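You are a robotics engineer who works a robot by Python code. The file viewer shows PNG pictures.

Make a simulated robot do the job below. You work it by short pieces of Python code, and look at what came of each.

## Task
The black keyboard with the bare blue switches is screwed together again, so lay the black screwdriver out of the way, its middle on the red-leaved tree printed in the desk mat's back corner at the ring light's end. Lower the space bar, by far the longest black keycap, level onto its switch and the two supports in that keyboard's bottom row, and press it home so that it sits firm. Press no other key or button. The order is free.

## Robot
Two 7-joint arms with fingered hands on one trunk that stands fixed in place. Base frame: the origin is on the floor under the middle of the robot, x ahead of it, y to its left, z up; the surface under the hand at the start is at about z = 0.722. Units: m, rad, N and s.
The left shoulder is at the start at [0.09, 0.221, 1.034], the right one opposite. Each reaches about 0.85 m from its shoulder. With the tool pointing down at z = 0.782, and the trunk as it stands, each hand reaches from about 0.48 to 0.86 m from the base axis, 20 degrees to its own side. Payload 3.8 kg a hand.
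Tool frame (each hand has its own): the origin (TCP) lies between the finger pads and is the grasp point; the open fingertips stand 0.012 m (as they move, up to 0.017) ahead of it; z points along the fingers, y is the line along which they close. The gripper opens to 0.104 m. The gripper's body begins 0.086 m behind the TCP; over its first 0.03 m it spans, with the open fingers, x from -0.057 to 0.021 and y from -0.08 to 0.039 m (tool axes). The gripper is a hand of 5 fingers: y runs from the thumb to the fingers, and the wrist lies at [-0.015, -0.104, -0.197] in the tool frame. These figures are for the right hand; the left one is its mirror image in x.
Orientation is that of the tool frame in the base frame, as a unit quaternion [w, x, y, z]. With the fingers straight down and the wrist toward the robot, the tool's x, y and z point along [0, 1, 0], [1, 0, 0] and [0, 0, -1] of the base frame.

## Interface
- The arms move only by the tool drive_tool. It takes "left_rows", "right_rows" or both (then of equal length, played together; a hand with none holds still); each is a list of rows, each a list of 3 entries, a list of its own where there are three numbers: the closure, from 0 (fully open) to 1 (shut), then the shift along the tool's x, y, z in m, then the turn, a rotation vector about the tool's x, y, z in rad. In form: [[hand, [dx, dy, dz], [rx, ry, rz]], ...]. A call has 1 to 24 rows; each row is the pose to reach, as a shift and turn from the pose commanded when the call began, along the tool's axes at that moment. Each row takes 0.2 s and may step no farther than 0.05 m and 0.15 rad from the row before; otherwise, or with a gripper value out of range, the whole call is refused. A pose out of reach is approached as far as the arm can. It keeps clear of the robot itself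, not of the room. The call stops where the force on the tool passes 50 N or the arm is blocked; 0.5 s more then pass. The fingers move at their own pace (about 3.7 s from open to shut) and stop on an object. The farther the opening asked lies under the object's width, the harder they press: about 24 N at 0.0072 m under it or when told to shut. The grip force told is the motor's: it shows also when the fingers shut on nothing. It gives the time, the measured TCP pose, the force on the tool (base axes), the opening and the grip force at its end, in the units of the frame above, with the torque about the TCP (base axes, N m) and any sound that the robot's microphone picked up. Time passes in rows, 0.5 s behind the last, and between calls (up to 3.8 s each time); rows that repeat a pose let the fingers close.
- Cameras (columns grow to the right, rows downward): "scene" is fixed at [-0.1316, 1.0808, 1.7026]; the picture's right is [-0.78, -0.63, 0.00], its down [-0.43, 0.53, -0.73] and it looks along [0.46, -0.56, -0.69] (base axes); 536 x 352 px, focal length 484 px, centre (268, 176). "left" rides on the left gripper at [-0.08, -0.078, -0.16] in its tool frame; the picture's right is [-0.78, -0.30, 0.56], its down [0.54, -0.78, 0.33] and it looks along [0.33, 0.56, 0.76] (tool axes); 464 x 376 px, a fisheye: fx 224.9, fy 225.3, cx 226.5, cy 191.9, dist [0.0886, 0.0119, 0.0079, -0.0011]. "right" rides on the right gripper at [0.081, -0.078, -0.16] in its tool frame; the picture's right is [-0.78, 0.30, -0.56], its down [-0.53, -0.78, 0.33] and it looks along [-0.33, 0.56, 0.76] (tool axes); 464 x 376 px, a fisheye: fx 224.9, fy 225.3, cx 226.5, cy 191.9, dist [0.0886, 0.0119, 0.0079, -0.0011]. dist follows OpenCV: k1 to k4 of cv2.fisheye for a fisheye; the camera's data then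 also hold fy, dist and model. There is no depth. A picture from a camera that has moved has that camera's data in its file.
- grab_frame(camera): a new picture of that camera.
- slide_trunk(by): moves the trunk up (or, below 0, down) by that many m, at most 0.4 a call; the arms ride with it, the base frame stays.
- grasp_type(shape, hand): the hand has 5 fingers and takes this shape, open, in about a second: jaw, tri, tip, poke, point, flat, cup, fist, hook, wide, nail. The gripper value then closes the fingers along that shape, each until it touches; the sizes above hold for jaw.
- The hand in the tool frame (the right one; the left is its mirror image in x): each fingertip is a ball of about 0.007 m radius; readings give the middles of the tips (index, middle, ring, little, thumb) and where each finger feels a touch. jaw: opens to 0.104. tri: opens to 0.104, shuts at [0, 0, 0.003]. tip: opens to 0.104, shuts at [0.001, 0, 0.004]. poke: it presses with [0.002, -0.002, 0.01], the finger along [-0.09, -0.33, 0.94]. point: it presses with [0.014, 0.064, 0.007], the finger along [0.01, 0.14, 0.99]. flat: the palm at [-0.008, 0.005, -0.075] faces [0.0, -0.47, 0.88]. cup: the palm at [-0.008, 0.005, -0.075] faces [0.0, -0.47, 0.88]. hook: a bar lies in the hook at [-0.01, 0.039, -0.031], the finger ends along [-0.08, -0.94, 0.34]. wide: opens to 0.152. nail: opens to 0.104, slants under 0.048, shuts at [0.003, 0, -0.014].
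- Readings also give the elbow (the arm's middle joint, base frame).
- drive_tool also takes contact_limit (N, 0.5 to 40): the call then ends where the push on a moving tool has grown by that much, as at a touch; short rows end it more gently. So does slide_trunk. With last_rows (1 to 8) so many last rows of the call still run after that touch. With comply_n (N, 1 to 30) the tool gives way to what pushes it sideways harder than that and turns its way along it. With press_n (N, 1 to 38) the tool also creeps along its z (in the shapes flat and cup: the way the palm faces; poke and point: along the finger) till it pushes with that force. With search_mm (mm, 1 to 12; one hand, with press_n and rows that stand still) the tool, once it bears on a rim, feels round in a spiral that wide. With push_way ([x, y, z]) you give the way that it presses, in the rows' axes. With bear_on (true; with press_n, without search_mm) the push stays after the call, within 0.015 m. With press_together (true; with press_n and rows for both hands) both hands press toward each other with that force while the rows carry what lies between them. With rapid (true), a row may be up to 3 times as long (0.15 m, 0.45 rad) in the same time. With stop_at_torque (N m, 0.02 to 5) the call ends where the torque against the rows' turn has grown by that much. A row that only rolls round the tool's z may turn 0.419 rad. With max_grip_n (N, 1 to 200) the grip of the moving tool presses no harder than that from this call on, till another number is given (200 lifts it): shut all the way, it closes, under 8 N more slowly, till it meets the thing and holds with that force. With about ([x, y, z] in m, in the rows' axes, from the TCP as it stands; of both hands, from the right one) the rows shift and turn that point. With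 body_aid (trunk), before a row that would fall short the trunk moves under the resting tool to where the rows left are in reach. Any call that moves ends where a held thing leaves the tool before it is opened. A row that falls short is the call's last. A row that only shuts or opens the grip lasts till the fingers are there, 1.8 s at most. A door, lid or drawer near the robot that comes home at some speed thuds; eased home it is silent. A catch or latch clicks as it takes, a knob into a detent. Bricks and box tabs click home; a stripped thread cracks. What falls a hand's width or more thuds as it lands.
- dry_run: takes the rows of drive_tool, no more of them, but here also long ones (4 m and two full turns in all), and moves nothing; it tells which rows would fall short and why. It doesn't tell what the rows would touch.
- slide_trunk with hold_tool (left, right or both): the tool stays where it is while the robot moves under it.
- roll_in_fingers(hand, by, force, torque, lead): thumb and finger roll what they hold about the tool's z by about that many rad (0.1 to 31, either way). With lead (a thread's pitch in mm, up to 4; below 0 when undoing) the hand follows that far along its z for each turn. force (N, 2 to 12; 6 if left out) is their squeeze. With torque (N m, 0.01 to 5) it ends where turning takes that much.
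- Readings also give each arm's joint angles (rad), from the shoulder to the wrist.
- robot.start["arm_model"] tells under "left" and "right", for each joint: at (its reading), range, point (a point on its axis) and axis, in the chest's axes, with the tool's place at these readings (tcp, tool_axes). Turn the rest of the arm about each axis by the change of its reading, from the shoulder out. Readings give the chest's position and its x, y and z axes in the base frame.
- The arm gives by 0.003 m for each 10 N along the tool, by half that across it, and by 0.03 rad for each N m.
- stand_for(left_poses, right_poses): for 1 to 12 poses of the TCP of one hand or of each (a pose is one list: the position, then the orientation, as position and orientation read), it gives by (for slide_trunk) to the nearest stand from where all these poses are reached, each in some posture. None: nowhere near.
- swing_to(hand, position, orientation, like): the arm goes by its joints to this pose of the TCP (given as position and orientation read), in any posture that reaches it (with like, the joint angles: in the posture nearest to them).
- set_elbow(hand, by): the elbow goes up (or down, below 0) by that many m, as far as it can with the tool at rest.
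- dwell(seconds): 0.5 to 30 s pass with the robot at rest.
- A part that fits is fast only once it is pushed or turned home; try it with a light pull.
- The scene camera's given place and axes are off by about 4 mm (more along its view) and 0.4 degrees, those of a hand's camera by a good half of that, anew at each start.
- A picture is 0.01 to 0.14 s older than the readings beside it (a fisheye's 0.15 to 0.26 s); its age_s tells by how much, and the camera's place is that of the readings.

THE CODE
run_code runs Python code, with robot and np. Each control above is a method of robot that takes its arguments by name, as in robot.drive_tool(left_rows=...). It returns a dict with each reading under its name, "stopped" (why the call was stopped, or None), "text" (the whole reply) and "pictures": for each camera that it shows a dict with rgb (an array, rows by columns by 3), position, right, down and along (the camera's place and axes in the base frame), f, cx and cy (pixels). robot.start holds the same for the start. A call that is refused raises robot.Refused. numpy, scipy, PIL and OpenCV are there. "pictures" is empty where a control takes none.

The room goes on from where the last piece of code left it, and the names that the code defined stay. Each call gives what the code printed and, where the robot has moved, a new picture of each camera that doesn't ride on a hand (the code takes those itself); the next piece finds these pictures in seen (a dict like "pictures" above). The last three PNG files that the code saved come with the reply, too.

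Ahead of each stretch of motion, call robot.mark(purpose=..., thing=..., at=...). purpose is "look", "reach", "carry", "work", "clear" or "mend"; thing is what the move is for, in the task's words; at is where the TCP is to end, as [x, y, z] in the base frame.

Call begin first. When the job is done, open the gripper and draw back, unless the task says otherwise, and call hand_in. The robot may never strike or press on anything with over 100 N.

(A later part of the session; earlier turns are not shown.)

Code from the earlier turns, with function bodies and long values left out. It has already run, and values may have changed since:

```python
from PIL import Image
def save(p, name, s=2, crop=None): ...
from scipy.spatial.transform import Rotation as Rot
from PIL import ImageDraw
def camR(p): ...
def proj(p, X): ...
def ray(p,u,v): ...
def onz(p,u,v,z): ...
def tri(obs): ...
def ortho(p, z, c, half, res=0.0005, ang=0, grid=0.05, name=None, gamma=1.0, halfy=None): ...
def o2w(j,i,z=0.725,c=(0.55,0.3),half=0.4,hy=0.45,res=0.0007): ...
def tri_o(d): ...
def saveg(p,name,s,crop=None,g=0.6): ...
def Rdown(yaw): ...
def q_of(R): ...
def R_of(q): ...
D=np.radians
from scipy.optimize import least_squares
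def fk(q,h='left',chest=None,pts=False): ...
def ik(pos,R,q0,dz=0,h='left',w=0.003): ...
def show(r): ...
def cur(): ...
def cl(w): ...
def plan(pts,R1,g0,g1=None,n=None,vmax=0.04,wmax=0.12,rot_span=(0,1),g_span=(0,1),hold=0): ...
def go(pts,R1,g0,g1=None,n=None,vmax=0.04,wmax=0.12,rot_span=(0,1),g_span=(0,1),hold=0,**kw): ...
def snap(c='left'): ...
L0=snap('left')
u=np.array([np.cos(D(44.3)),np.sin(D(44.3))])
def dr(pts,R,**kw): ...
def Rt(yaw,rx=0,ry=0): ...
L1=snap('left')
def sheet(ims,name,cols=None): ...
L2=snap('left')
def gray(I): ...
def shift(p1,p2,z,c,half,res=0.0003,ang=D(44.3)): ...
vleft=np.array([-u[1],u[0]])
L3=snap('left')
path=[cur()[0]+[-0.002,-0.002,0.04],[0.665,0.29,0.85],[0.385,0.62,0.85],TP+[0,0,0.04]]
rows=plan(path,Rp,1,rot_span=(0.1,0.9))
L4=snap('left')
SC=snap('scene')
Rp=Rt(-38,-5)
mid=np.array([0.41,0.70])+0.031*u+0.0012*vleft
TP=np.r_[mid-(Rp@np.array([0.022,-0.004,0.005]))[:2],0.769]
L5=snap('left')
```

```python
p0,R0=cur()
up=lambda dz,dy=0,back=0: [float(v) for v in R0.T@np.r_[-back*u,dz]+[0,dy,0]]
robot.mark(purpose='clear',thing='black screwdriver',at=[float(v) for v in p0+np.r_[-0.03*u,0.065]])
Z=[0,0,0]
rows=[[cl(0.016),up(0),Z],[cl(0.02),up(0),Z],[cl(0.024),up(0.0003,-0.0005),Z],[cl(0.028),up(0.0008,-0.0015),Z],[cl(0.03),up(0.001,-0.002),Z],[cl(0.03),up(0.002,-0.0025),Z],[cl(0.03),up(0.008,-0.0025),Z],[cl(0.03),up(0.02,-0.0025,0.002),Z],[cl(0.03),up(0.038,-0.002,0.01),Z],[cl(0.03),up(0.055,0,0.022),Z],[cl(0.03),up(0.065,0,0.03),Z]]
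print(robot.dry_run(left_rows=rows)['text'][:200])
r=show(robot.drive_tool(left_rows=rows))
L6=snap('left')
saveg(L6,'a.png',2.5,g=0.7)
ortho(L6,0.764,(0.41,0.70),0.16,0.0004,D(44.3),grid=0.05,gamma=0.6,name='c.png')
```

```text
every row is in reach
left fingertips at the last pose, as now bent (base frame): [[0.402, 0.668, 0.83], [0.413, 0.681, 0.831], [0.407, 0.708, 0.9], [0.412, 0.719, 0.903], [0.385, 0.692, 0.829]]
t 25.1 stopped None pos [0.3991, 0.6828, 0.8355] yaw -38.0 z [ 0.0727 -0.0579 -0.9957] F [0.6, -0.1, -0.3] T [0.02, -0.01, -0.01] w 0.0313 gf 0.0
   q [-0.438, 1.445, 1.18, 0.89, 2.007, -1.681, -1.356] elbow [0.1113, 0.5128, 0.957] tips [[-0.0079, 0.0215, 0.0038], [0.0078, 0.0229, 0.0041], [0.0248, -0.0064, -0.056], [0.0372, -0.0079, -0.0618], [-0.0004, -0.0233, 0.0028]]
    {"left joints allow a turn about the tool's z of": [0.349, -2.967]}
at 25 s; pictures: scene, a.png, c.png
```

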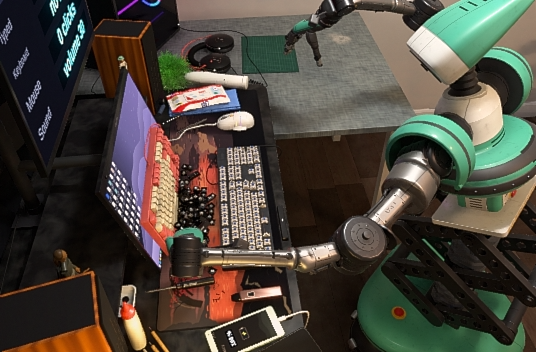

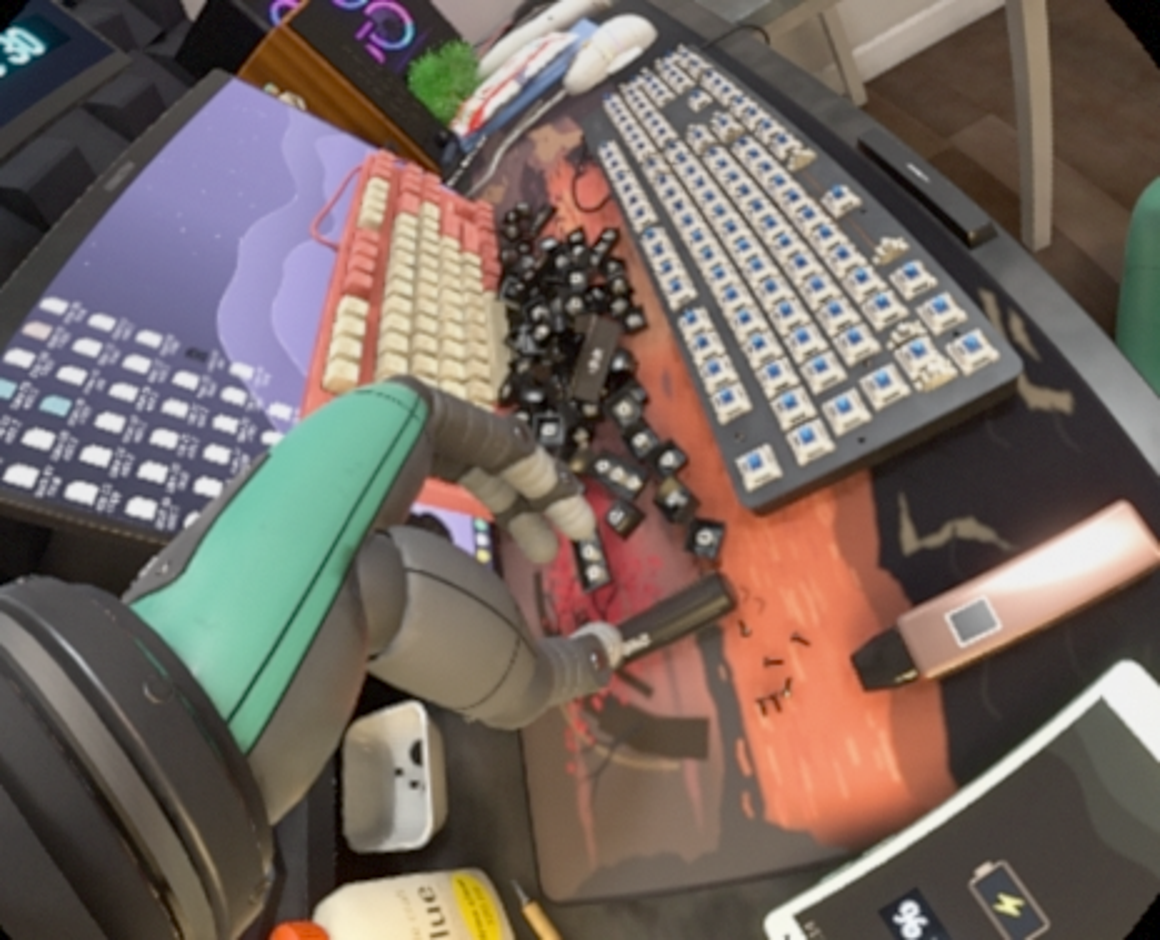

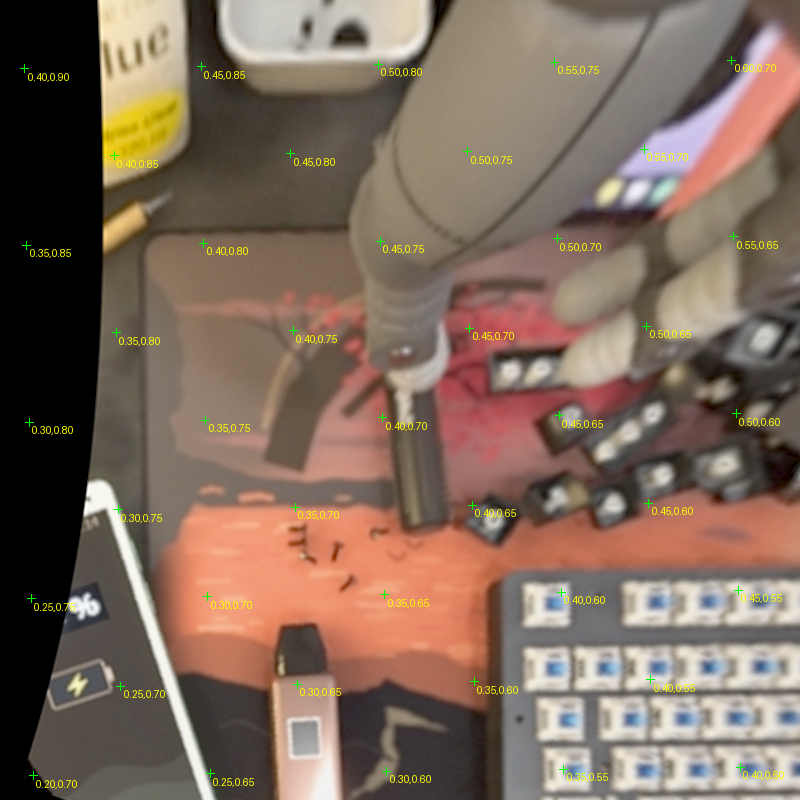

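```python
keys=[]
def add(xs,y): 
    for x in xs: keys.append((x,y))
ar=lambda a,n:[a+i for i in range(n)]
add([0.625,1.875,3.125,6.875,10.625,11.875,13.125,14.375]+ar(15.75,3)+[19.5,21],0); add([22],0.5); add([22],2.5)
add([1.125]+ar(2.75,10)+[13.625,16.75]+ar(19,3),1)
add([0.875]+ar(2.25,11)+[13.875]+ar(19,3),2)
add([0.75]+ar(2,12)+[14.25]+ar(15.75,3)+ar(19,3),3)
add(ar(0.5,13)+[14]+ar(15.75,3)+ar(19,4),4)
add([0.5]+ar(2.5,4)+ar(7,4)+ar(11.5,4)+ar(15.75,3),5.25)
keys=np.array(keys); ISP=3
def kbR(k): return Rot.from_euler('ZXY',[k[3]-np.pi/2,k[4],k[5]]).as_matrix()  # cols: right, back, up
def kbpts(k):
    x=keys[:,0]-6.875+(keys[:,0]>15)*k[8]+(keys[:,0]>18.3)*k[9]; y=keys[:,1]+(keys[:,1]>5)*k[7]
    return k[:3]+np.stack([x*k[6],y*k[6],0*x],1)@kbR(k).T
k0=np.array([0.3996,0.4486,0.778,D(44.7),D(2),0,0.01905,0,0,0])
from scipy import ndimage as ndi
def blobs(p):
    im=np.asarray(p['rgb']).astype(float); b=im[...,2]-im[...,0]
    bs=ndi.gaussian_filter(b,0.8)
    mx=(bs==ndi.maximum_filter(bs,5))&(bs>12)
    out=[]
    for v,u_ in zip(*np.nonzero(mx)):
        r_=12
        if v<6 or u_<6 or v>b.shape[0]-7 or u_>b.shape[1]-7: continue
        v0=max(0,v-r_);u0=max(0,u_-r_); w=bs[v0:v+r_+1,u0:u_+r_+1]; th=bs[v,u_]*0.4
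        lab,_=ndi.label(w>th); m=lab==lab[v-v0,u_-u0]
        if w[m].max()>bs[v,u_]: continue
        ww=np.minimum(w-th,0.35*bs[v,u_])*m; c=ndi.center_of_mass(ww); out.append((c[1]+u0,c[0]+v0,m.sum()))
    return np.array(out)
def overlay(p,X,name,s=3,crop=None,B=None,g=0.8,lines=None):
    im=(255*(np.asarray(p['rgb'])/255.)**g).astype(np.uint8); I=Image.fromarray(im); o=np.zeros(2)
    if crop: I=I.crop(crop); o=np.array(crop[:2])
    I=I.resize((int(I.width*s),int(I.height*s)),Image.BICUBIC); d=ImageDraw.Draw(I)
    if X is not None:
        for a,b in (proj(p,X)-o+0.5)*s: d.line([a-3,b,a+3,b],fill=(255,0,0)); d.line([a,b-3,a,b+3],fill=(255,0,0))
    if B is not None:
        for a,b in (B[:,:2]-o+0.5)*s: d.ellipse([a-2,b-2,a+2,b+2],outline=(0,255,0))
    if lines is not None:
        for A_,B_ in lines:
            q=(proj(p,np.linspace(A_,B_,20))-o+0.5)*s; d.line([tuple(t) for t in q],fill=(255,255,0))
    if name: I.save(name)
    return I
sheet([overlay(p,kbpts(k0),None,2,B=blobs(p)) for p in (L0,L1,L4,L6)],'a.png',2)
```

```text
at 25 s; pictures: a.png
```

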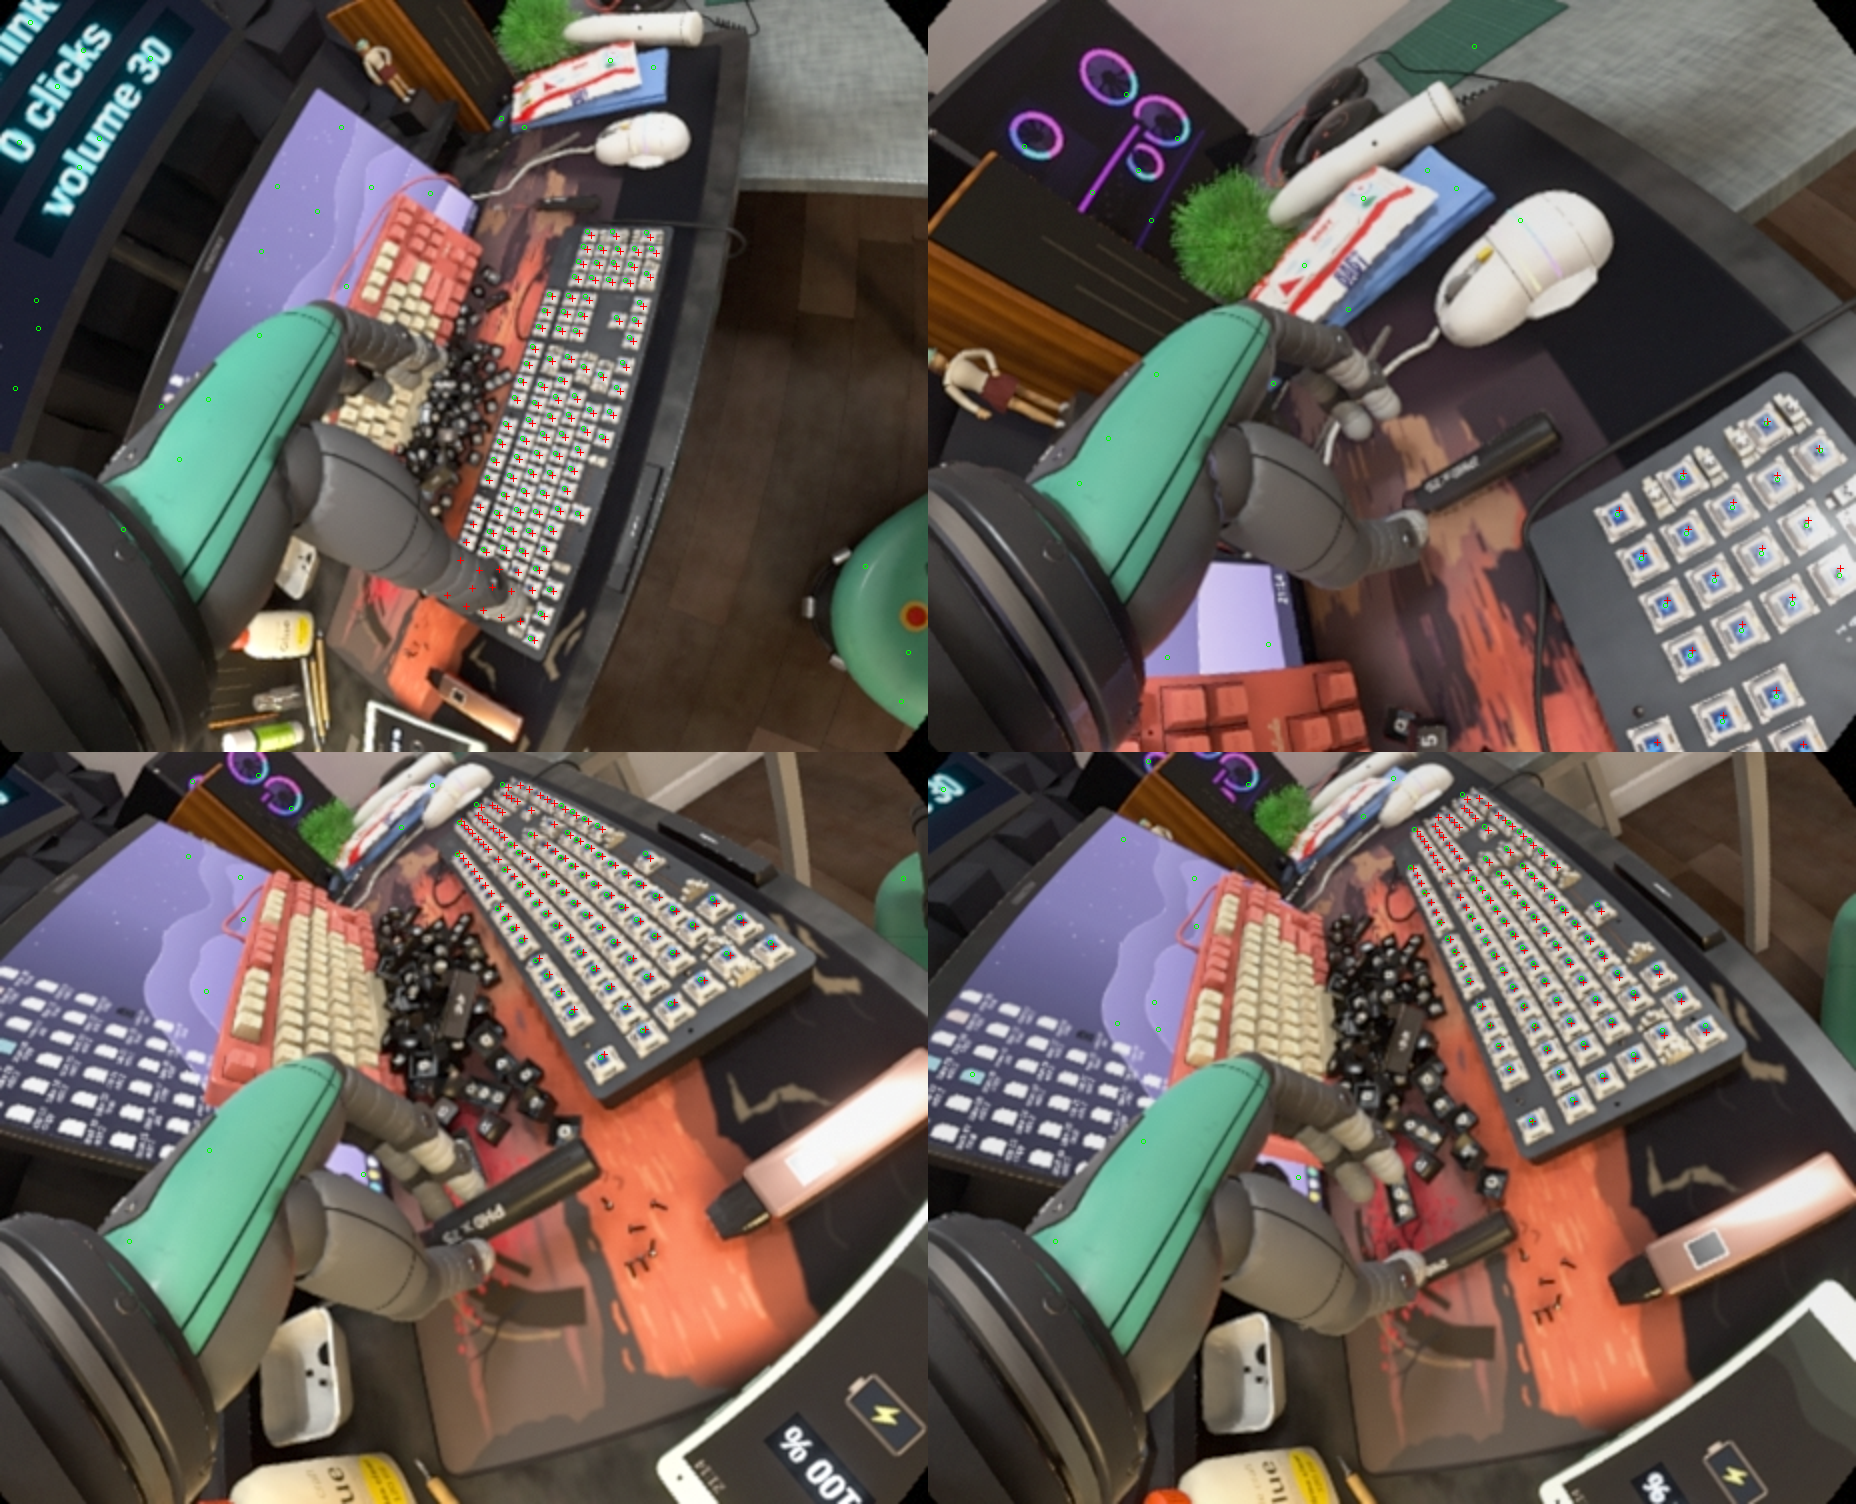

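```python
def orth(R):
    U,_,V=np.linalg.svd(R); return U@V
def corr(p,c,e=np.zeros(6)):
    q=dict(p); R=orth(camR(p)).T  # cols cam axes
    q['position']=np.array(p['position'])+R@(c[:3]+e[:3])
    R2_=R@Rot.from_rotvec(c[3:6]+e[3:]).as_matrix()
    q['right'],q['down'],q['along']=R2_.T
    q['cx']=p['cx']+c[6]; q['cy']=p['cy']+c[6]
    return q
def match(p,k,c,e,tol):
    if 'B' not in p: p['B']=blobs(p)
    X=kbpts(k); uv=proj(corr(p,c,e),X); B=p['B']; out=[]
    dd=np.linalg.norm(uv[:,None]-uv[None],axis=2)+np.eye(len(uv))*99
    for i,t in enumerate(uv):
        d=np.linalg.norm(B[:,:2]-t,axis=1); j=d.argmin()
        if d[j]<tol and dd[i].min()>6.5 and 9<t[0]<455 and 9<t[1]<367: out.append((i,B[j,0],B[j,1]))
    return np.array(out)
def bundle(ims,k,c,tols=(4,2,1.2),sp=0.0004,sr=0.001):
    E=np.zeros((len(ims),6))
    for tol in tols:
        M=[match(p,k,c,e,tol) for p,e in zip(ims,E)]
        def f(x):
            k_=x[:10]; c_=x[10:17]; E_=x[17:].reshape(-1,6); X=kbpts(k_); r=[]
            for p,m,e in zip(ims,M,E_):
                r.append((proj(corr(p,c_,e),X[m[:,0].astype(int)])-m[:,1:]).ravel()/0.3)
            r+= [c_[:3]/0.002,c_[3:6]/0.004,[c_[6]/0.5],(E_[:,:3]/sp).ravel(),(E_[:,3:]/sr).ravel(),[(k_[6]-0.01905)/0.00005]]
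            return np.concatenate(r)
        s=least_squares(f,np.r_[k,c,E.ravel()],x_scale='jac',loss='soft_l1',f_scale=2)
        k=s.x[:10]; c=s.x[10:17]; E=s.x[17:].reshape(-1,6)
    sd=np.sqrt(np.diag(np.linalg.pinv(s.jac.T@s.jac)))
    X=kbpts(k)
    for p,m,e in zip(ims,M,E):
        print(len(m),'rms',np.round(np.std(proj(corr(p,c,e),X[m[:,0].astype(int)])-m[:,1:]),3),'e mm',np.round(e[:3]*1e3,2),'mrad',np.round(e[3:]*1e3,2))
    print('k',k[:3],'deg',np.degrees(k[3:6]),'pitch',k[6]*1e3,k[7:]); print('sd',sd[:3]*1e3,np.degrees(sd[3:6]))
    print('c mm',c[:3]*1e3,'mrad',c[3:6]*1e3,c[6],'sd',sd[10:16]*1e3)
    return k,c,E
ims=[L0,L1,L2,L3,L4,L5,L6]
K,C,E=bundle(ims,k0,np.zeros(7))
for p in ims: print(p['Rt'].T@(p['position']-p['tcp']),p['Rt'].T@p['along'],p['Rt'].T@p['right'])
```

```text
88 rms 0.165 e mm [0.29 0.23 0.38] mrad [-0.93  0.97  0.05]
17 rms 0.217 e mm [-0.09 -0.28  0.48] mrad [ 0.47 -0.27 -0.15]
14 rms 0.214 e mm [-0.15 -0.13 -0.06] mrad [-0.18 -0.15 -0.32]
13 rms 0.151 e mm [ 0.08  0.2  -0.19] mrad [-0.22  0.21  0.14]
47 rms 0.145 e mm [ 0.48 -0.22 -0.13] mrad [ 0.07  0.49 -0.07]
49 rms 0.149 e mm [-0.21 -0.65 -0.06] mrad [ 1.31 -0.9  -0.25]
61 rms 0.135 e mm [-0.48  1.25 -0.27] mrad [-0.41 -0.19  0.72]
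k [0.4018 0.4504 0.7807] deg [44.7873 -0.1332  0.1363] pitch 19.05376522822769 [0.017  0.0007 0.007 ]
sd [1.0014 1.0446 2.3986] [0.0472 0.1373 0.0548]
c mm [-2.2316 -0.4213  2.2375] mrad [-0.0876  2.1968  1.3904] -0.91307852812564 sd [1.785  1.1263 1.864  1.8183 2.6282 1.3733]
[-0.0802 -0.0776 -0.162 ] [0.3348 0.5562 0.7606] [-0.7761 -0.2952  0.5574]
[-0.0798 -0.0806 -0.1595] [0.3349 0.5562 0.7605] [-0.7754 -0.2958  0.5578]
[-0.0799 -0.0794 -0.1593] [0.333  0.5556 0.7619] [-0.7776 -0.2954  0.5552]
[-0.0798 -0.0792 -0.1584] [0.3346 0.5554 0.7613] [-0.7754 -0.2968  0.5573]
[-0.08   -0.0791 -0.1601] [0.3343 0.5557 0.7611] [-0.7768 -0.2947  0.5564]
[-0.0802 -0.0792 -0.159 ] [0.3327 0.5548 0.7625] [-0.7777 -0.296   0.5547]
[-0.0808 -0.0779 -0.1586] [0.3347 0.5538 0.7625] [-0.777  -0.2957  0.5558]
at 25 s; pictures: none, as the robot has not moved
```

```python
r_=robot.grab_frame(camera='left'); print(r_.keys(), r_['text'][:600]); print(r_['pictures']['left']['position'],L6['position'],L6['tcp'],r_['pictures']['left']['along'],L6['along'])
print('tight'); bundle(ims,K,C,tols=(2,),sp=0.00003,sr=0.0001)
print('loose'); bundle(ims,K,C,tols=(2,),sp=0.001,sr=0.002)
def viatcp(p):
    q=dict(p); q['position']=p['tcp']+p['Rt']@np.array([-0.08,-0.0785,-0.16]); return q
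print('via tcp'); _=bundle([viatcp(p) for p in ims],K,C,tols=(3,2),sp=0.001,sr=0.002)
```

```text
dict_keys(['stopped', 'text', 'taken', 'pictures']) taken
[0.2767 0.6761 0.9862] [0.2767 0.6761 0.9862] [0.3991 0.6828 0.8355] [ 0.696  -0.1198 -0.708 ] [ 0.696  -0.1198 -0.708 ]
tight
88 rms 0.183 e mm [0.01 0.01 0.  ] mrad [-0.03  0.07  0.03]
17 rms 0.216 e mm [-0.05 -0.09  0.25] mrad [ 0.14 -0.17 -0.04]
14 rms 0.222 e mm [-0.   -0.01  0.  ] mrad [ 0.01 -0.   -0.01]
13 rms 0.152 e mm [ 0.04  0.13 -0.12] mrad [-0.1   0.1   0.04]
47 rms 0.181 e mm [ 0.53  0.   -0.02] mrad [0.03 0.42 0.07]
49 rms 0.179 e mm [-0.04 -0.36 -0.01] mrad [ 0.26 -0.08 -0.15]
61 rms 0.185 e mm [-0.04  1.11  0.03] mrad [-0.62 -0.17  0.04]
k [0.4021 0.4508 0.7818] deg [44.8156 -0.204   0.0593] pitch 19.04846222981512 [0.0266 0.0023 0.0092]
sd [0.3784 0.5391 2.4584] [0.0129 0.0933 0.0353]
c mm [-4.1679 -0.7308  1.0967] mrad [ 7.3752 -4.411  -1.8436] -2.9793229930239633 sd [1.6551 0.8194 1.727  1.8561 2.4589 0.6756]
loose
88 rms 0.162 e mm [0.25 0.61 0.75] mrad [-1.36  1.37 -0.51]
17 rms 0.217 e mm [-0.1  -0.34  0.6 ] mrad [ 0.6   0.11 -0.17]
14 rms 0.213 e mm [-0.25 -0.2  -0.03] mrad [-0.35 -0.21 -0.57]
13 rms 0.152 e mm [-0.01  0.12 -0.14] mrad [-0.23  0.27  0.27]
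47 rms 0.145 e mm [ 0.65 -0.52 -0.15] mrad [0.01 0.15 0.08]
49 rms 0.146 e mm [-0.09 -0.78 -0.11] mrad [ 1.65 -1.79  0.23]
61 rms 0.13 e mm [-0.72  1.1  -0.57] mrad [-0.62  0.4   1.28]
k [0.4006 0.4502 0.7808] deg [44.807  -0.0191  0.1316] pitch 19.05483197316717 [ 0.0165 -0.0065  0.0063]
sd [1.4985 1.5242 2.176 ] [0.0947 0.1747 0.0967]
c mm [-1.1143 -0.3998  1.2362] mrad [-1.4919  1.5263  2.2659] -0.6732623600745471 sd [1.8008 1.5013 1.8491 2.231  2.8322 2.1762]
via tcp
88 rms 0.164 e mm [-0.66 -0.1  -0.59] mrad [-0.18  0.48 -1.27]
17 rms 0.217 e mm [ 0.12  0.47 -0.21] mrad [-0.02  0.61  0.12]
14 rms 0.213 e mm [-0.25 -0.14 -0.11] mrad [-0.38 -0.19 -0.55]
13 rms 0.153 e mm [0.35 0.28 0.53] mrad [-0.21  0.17  0.3 ]
47 rms 0.145 e mm [ 0.29 -0.48 -0.41] mrad [0.02 0.05 0.19]
49 rms 0.146 e mm [ 0.19 -0.4   0.34] mrad [ 1.48 -1.77  0.53]
61 rms 0.13 e mm [-0.11  0.34  0.51] mrad [-0.9   0.68  1.51]
k [0.4001 0.4499 0.7813] deg [44.7634  0.0842  0.0647] pitch 19.063779199098853 [ 0.017  -0.011   0.0062]
sd [1.4426 1.4857 2.0688] [0.0938 0.1768 0.0958]
c mm [-0.2061 -0.1678  0.2647] mrad [-1.0711  0.641   3.4971] -0.4804299424218947 sd [1.7105 1.4777 1.7463 2.166  2.7647 2.22  ]
at 25 s; pictures: none, as the robot has not moved
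```

```python
def avgp(p):
    q=dict(p); q['position']=0.5*(p['position']+p['tcp']+p['Rt']@np.array([-0.0801,-0.0789,-0.1596])); return q
imsA=[avgp(p) for p in ims]
K,C,E=bundle(imsA,K,C,tols=(3,1.5),sp=0.0005,sr=0.0012)
CI=[corr(p,C,e) for p,e in zip(imsA,E)]
def cropat(p,X,r):
    c=proj(p,X)[0]; return (int(c[0]-r),int(c[1]-r*0.8),int(c[0]+r),int(c[1]+r*0.8))
bc=np.array([0.37,0.412,0.757])
sheet([overlay(p,None,None,8,cropat(p,(bc+K[:3])/2,55),g=0.55) for p in (CI[0],CI[4],CI[5],CI[6])],'a.png',2)
sheet([ortho(p,0.752,bc,0.03,0.00015,K[3],grid=0,gamma=0.55,halfy=0.09) for p in (CI[0],CI[4],CI[5],CI[6])],'b.png',1)
sheet([ortho(p,0.763,bc,0.03,0.00015,K[3],grid=0,gamma=0.55,halfy=0.09) for p in (CI[0],CI[4],CI[5],CI[6])],'c.png',1)
```

```text
88 rms 0.164 e mm [-0.02  0.1   0.01] mrad [-0.55  0.39 -0.58]
17 rms 0.218 e mm [0.02 0.02 0.12] mrad [0.17 0.12 0.03]
14 rms 0.215 e mm [-0.21 -0.17 -0.08] mrad [-0.19 -0.18 -0.39]
13 rms 0.153 e mm [0.17 0.2  0.13] mrad [-0.14  0.12  0.16]
47 rms 0.145 e mm [ 0.38 -0.34 -0.25] mrad [ 0.18  0.43 -0.08]
49 rms 0.148 e mm [-0.11 -0.52  0.1 ] mrad [ 1.29 -1.    0.05]
61 rms 0.132 e mm [-0.29  0.78  0.03] mrad [-0.7   0.17  1.11]
k [0.4007 0.4502 0.7808] deg [44.7768 -0.0115  0.0995] pitch 19.062883386807105 [ 0.0171 -0.0086  0.0062]
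sd [1.044  1.0753 2.1184] [0.0542 0.1433 0.0605]
c mm [-1.1129 -0.2723  1.1411] mrad [-0.7397  1.1198  2.6893] -0.6649705907763904 sd [1.6266 1.1356 1.6827 1.8096 2.533  1.5224]
at 25 s; pictures: a.png, b.png, c.png
```

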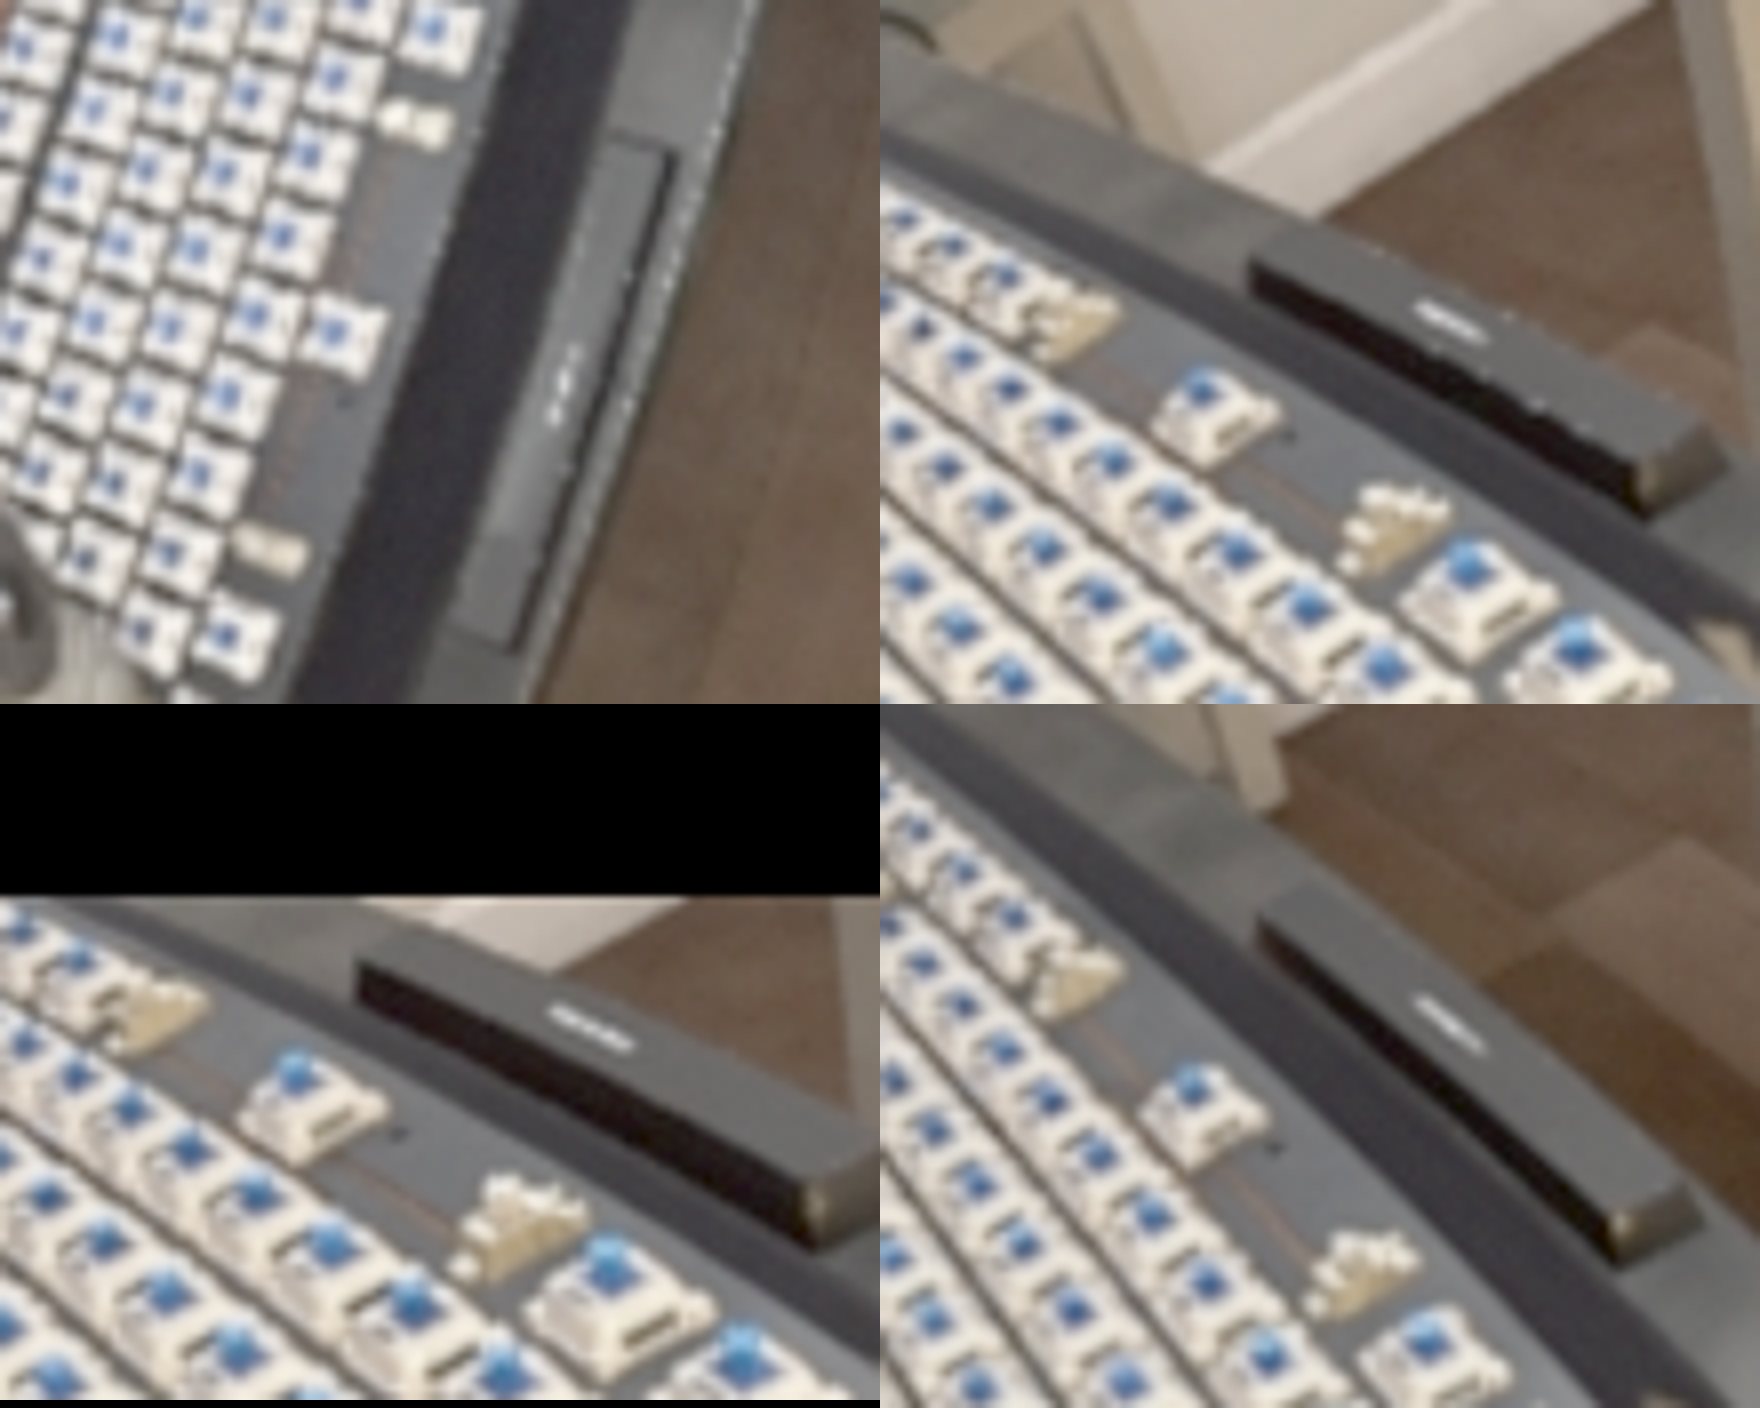

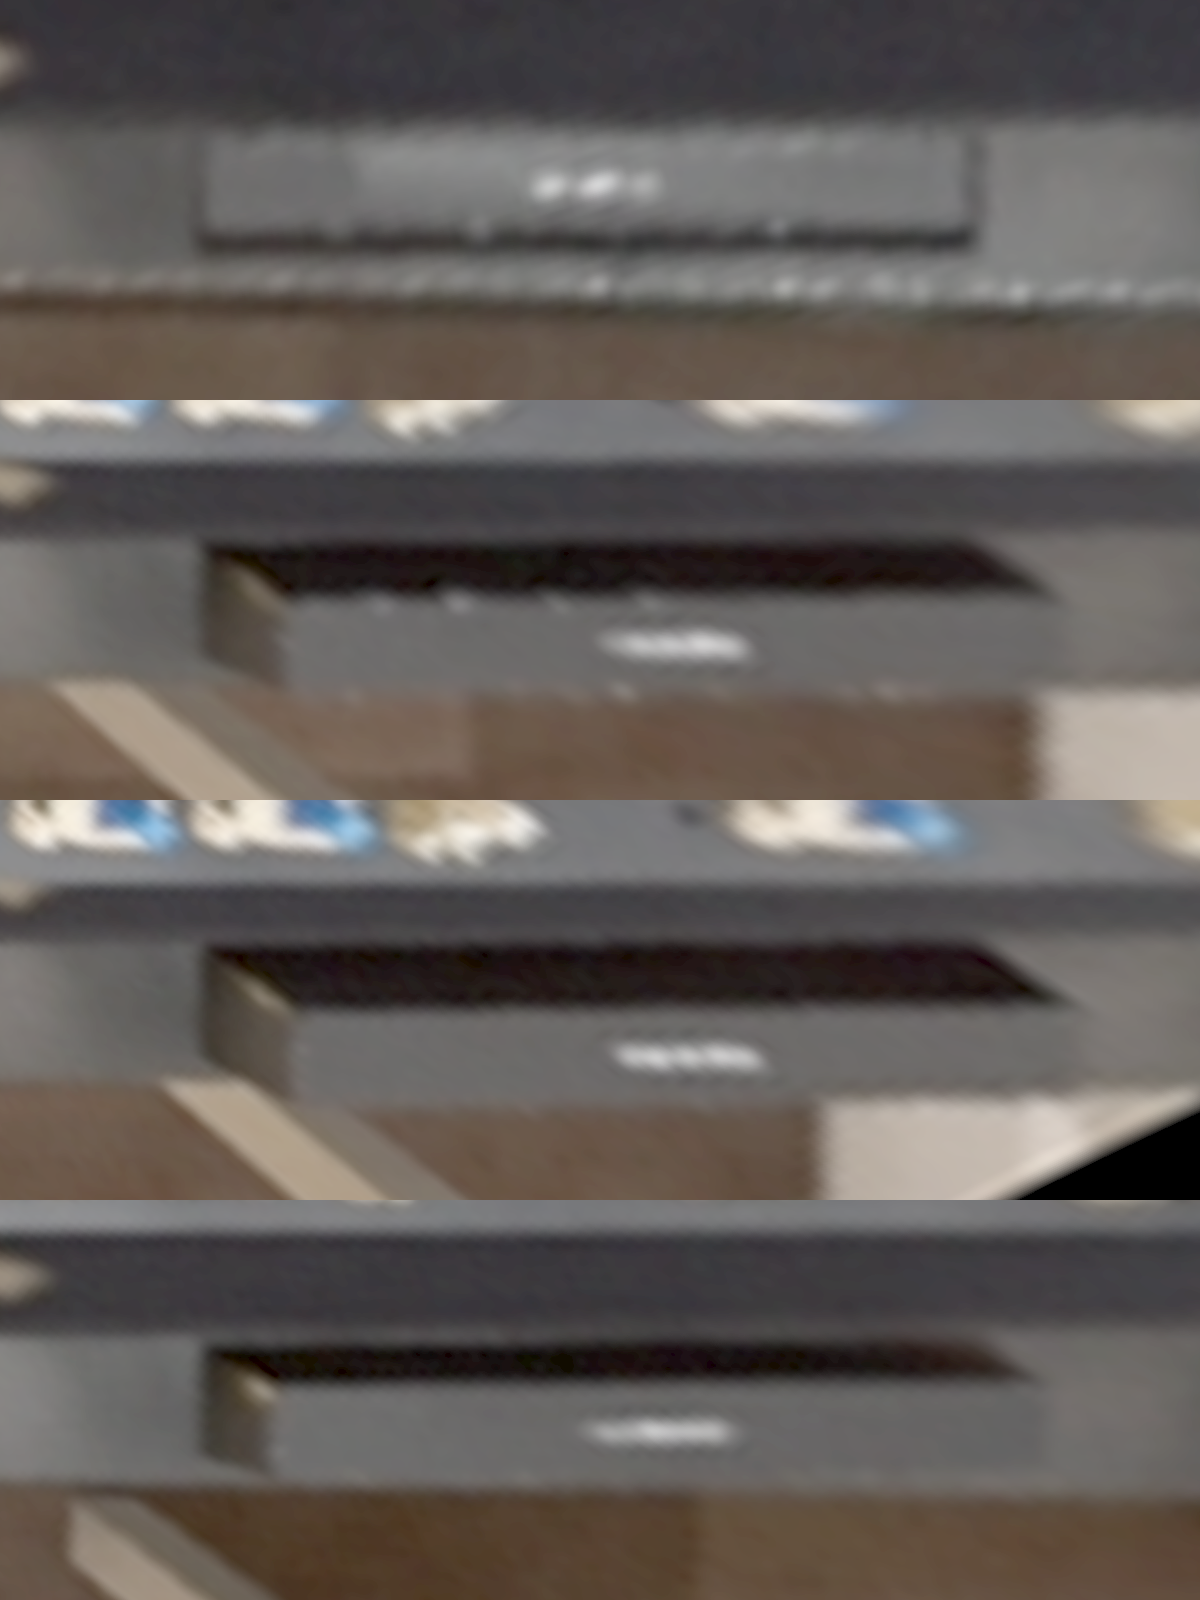

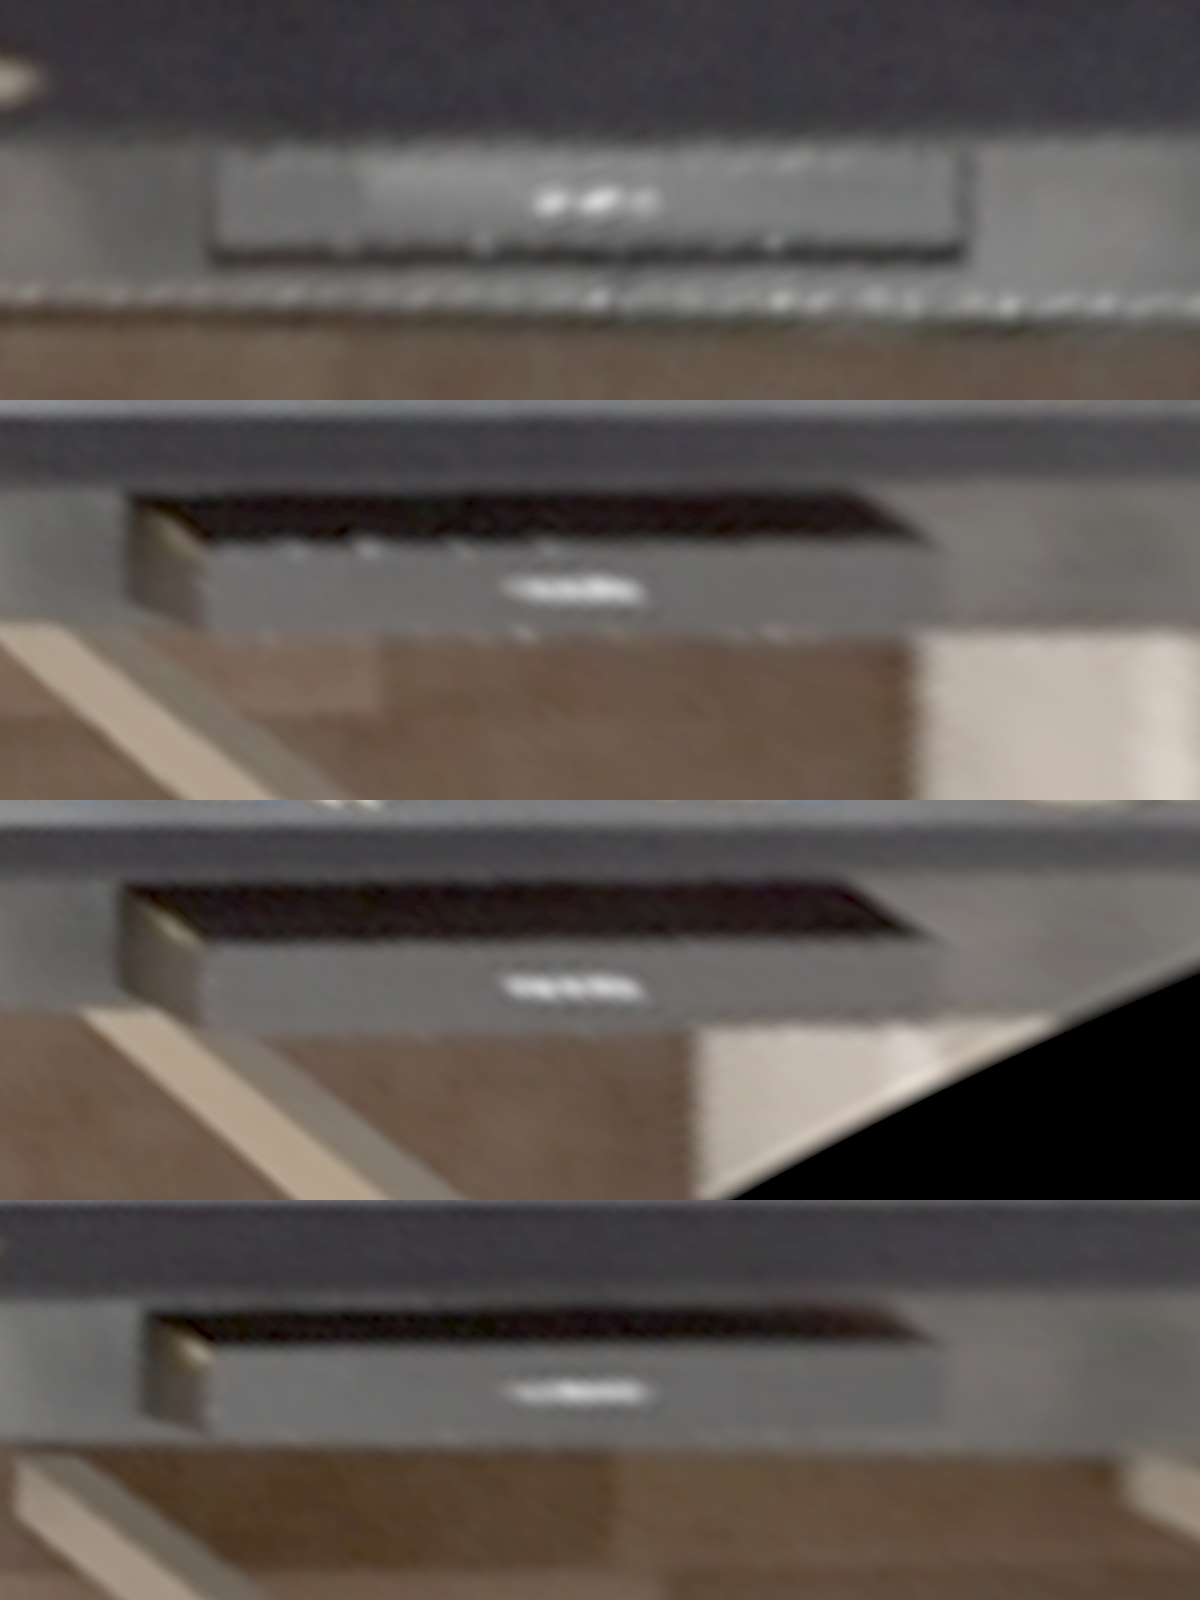

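```python
eb=np.array([np.cos(K[3]),np.sin(K[3]),0]); el=np.array([-eb[1],eb[0],0]); ez=np.array([0,0,1.])
BC=np.array([0.37,0.412,0])+0.001*el+0.0004*eb; print(BC)
Rb=Rt(44.9,-3)
print(robot.stand_for(left_poses=[list(BC+0.765*ez)+q_of(Rb),list(BC+0.81*ez)+q_of(Rb),[0.4007,0.4502,0.79]+q_of(Rb)])['text'])
W=np.array([0.405,0.495,0.83])
print(dr([W],Rb)); print(dr([W+[0,0.015,0]],Rb)); print(dr([W+[-0.01,-0.015,0]],Rb))
```

```text
[0.3696 0.413  0.    ]
by: 0.1
every row is in reach
every row is in reach
every row is in reach
at 25 s; pictures: scene
```

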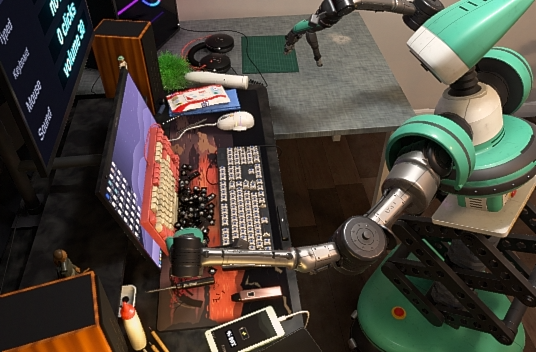

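```python
W=np.array([0.395,0.48,0.83])
robot.mark(purpose='reach',thing='space bar',at=[float(v) for v in BC+0.766*ez])
r=go([W],Rb,cl(0.03))
L7=snap('left')
r=show(robot.slide_trunk(by=0.115,hold_tool='left'))
print(r['chest position'],r['right_position'])
L8=snap('left')
saveg(L8,'a.png',2.5,g=0.7)
print(dr([BC+0.80*ez,BC+0.763*ez],Rb))
```

```text
t 29.3 stopped None pos [0.3959, 0.478, 0.8283] yaw 45.07 z [ 0.0297  0.0353 -0.9989] F [0.1, -0.3, 0.6] T [-0.02, -0.03, -0.01] w 0.0313 gf 0.1
   q [-0.639, 1.023, 1.346, 2.435, 0.963, -1.611, 1.0] elbow [0.0087, 0.4882, 0.899] tips [[-0.0079, 0.0215, 0.0038], [0.0078, 0.0229, 0.0041], [0.0248, -0.0064, -0.056], [0.0372, -0.0079, -0.0618], [-0.0004, -0.0233, 0.0028]]
    {"left joints allow a turn about the tool's z of": [2.793, -0.698]}
t 31.7 stopped None pos [0.3962, 0.4778, 0.8279] yaw 44.81 z [ 0.0287  0.0379 -0.9989] F [0.6, 0.7, 0.0] T [0.02, -0.01, 0.02] w 0.0313 gf 0.0
   q [-0.869, 1.159, 0.853, 2.265, 0.607, -1.267, 1.264] elbow [-0.0147, 0.4954, 1.0459] tips [[-0.0079, 0.0215, 0.0038], [0.0078, 0.0229, 0.0041], [0.0248, -0.0064, -0.056], [0.0372, -0.0079, -0.0618], [-0.0004, -0.0233, 0.0028]]
[0.023, 0.0006, 1.1175] [0.6012, 0.0198, 1.0929]
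every row is in reach
at 32 s; pictures: scene, a.png
```

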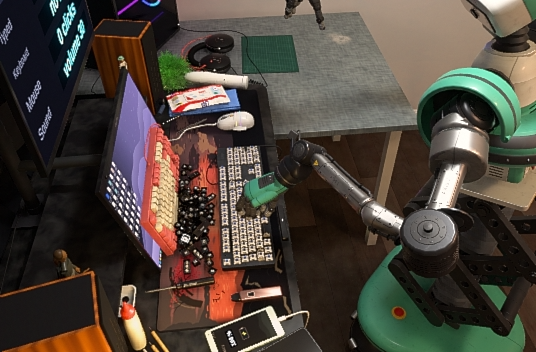

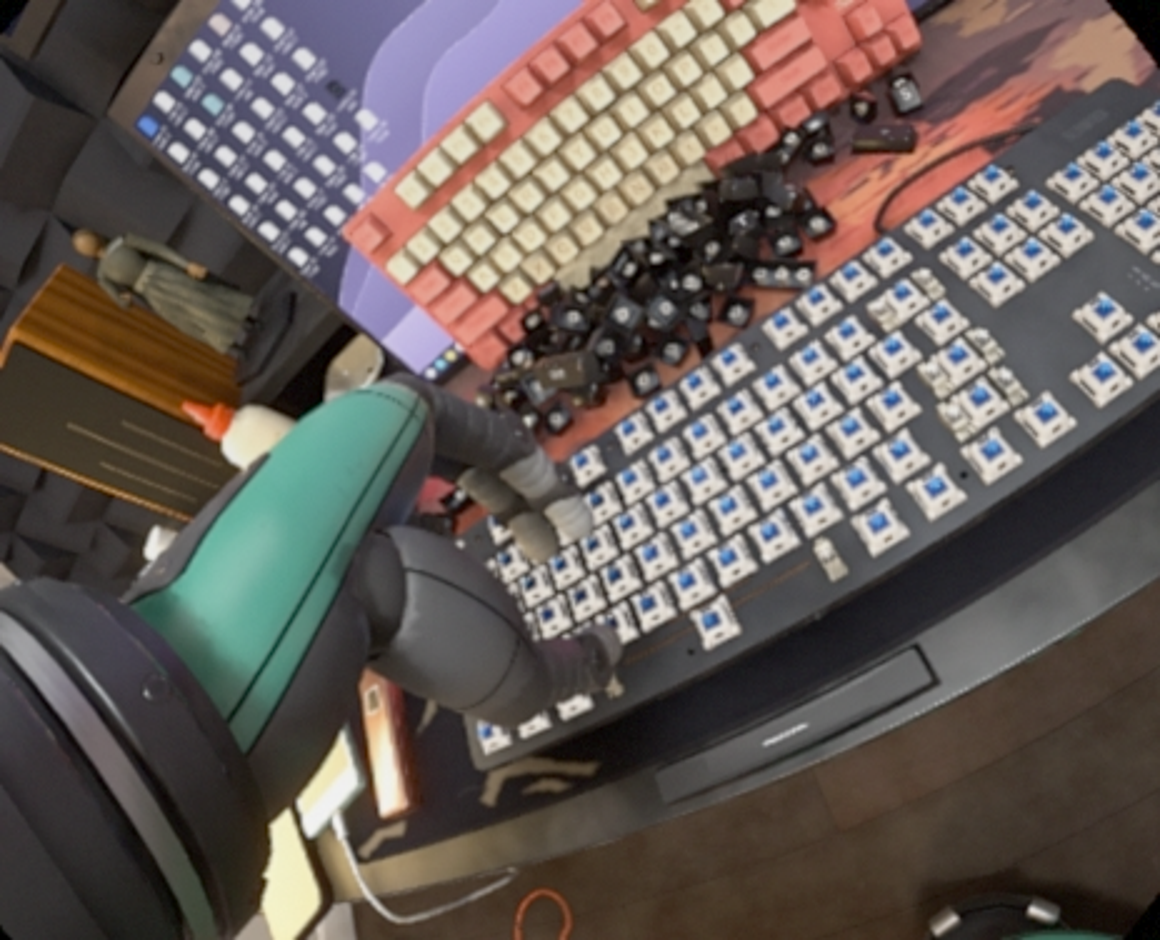

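```python
ims=[L0,L1,L2,L3,L4,L5,L6,L7,L8]
imsA=[avgp(p) for p in ims]
K,C,E=bundle(imsA,K,C,tols=(4,1.5),sp=0.0005,sr=0.0012)
CI=[corr(p,C,e) for p,e in zip(imsA,E)]
def ruler(I,res,step=0.005):
    d=ImageDraw.Draw(I); W_,H_=I.size
    for k_ in range(-30,31):
        x=W_/2+k_*step/res; y=H_/2+k_*step/res
        d.line([x,0,x,8],fill=(0,255,0)); d.line([x,H_-8,x,H_],fill=(0,255,0)); d.line([0,y,8,y],fill=(0,255,0)); d.line([W_-8,y,W_,y],fill=(0,255,0))
    return I
sheet([ruler(ortho(p,z,BC,0.022,0.0001,K[3],grid=0,gamma=0.55,halfy=0.075),0.0001) for p,z in ((CI[8],0.7515),(CI[8],0.761),(CI[5],0.7515),(CI[5],0.761))],'b.png',1)
overlay(CI[8],kbpts(K),'a.png',8,(220,190,400,340),g=0.7)
sheet([ruler(ortho(p,z,K[:3],0.03,0.0001,K[3],grid=0,gamma=1.1,halfy=0.075),0.0001) for p,z in ((CI[8],K[2]+0.002),(CI[5],K[2]+0.002),(CI[8],K[2]-0.008))],'c.png',1)
```

```text
88 rms 0.163 e mm [ 0.09  0.21 -0.2 ] mrad [-0.54  0.6  -1.08]
17 rms 0.217 e mm [0.11 0.07 0.23] mrad [ 0.13  0.08 -0.  ]
14 rms 0.215 e mm [-0.13 -0.08  0.04] mrad [-0.28 -0.25 -0.4 ]
13 rms 0.153 e mm [0.24 0.29 0.25] mrad [-0.22  0.07  0.16]
47 rms 0.146 e mm [ 0.29 -0.45 -0.25] mrad [ 0.18  0.16 -0.18]
49 rms 0.152 e mm [-0.17 -0.56  0.06] mrad [ 1.31 -1.41 -0.08]
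61 rms 0.13 e mm [-0.31  0.69 -0.02] mrad [-0.72 -0.11  0.92]
72 rms 0.123 e mm [-0.31  0.11 -0.81] mrad [1.69 0.46 3.39]
72 rms 0.144 e mm [ 0.14 -0.32  0.76] mrad [-1.25  0.17 -1.17]
k [0.4006 0.4496 0.7802] deg [44.7733  0.1012  0.1161] pitch 19.050804502745677 [ 0.0221 -0.0003  0.0047]
sd [0.3631 0.4085 2.0855] [0.0527 0.0824 0.0544]
c mm [-0.4783 -0.9332  1.3779] mrad [ 0.2268 -0.8229  3.4586] -1.0955390546673616 sd [1.2694 0.8613 1.4934 1.5675 1.6854 1.1354]
at 32 s; pictures: b.png, a.png, c.png
```

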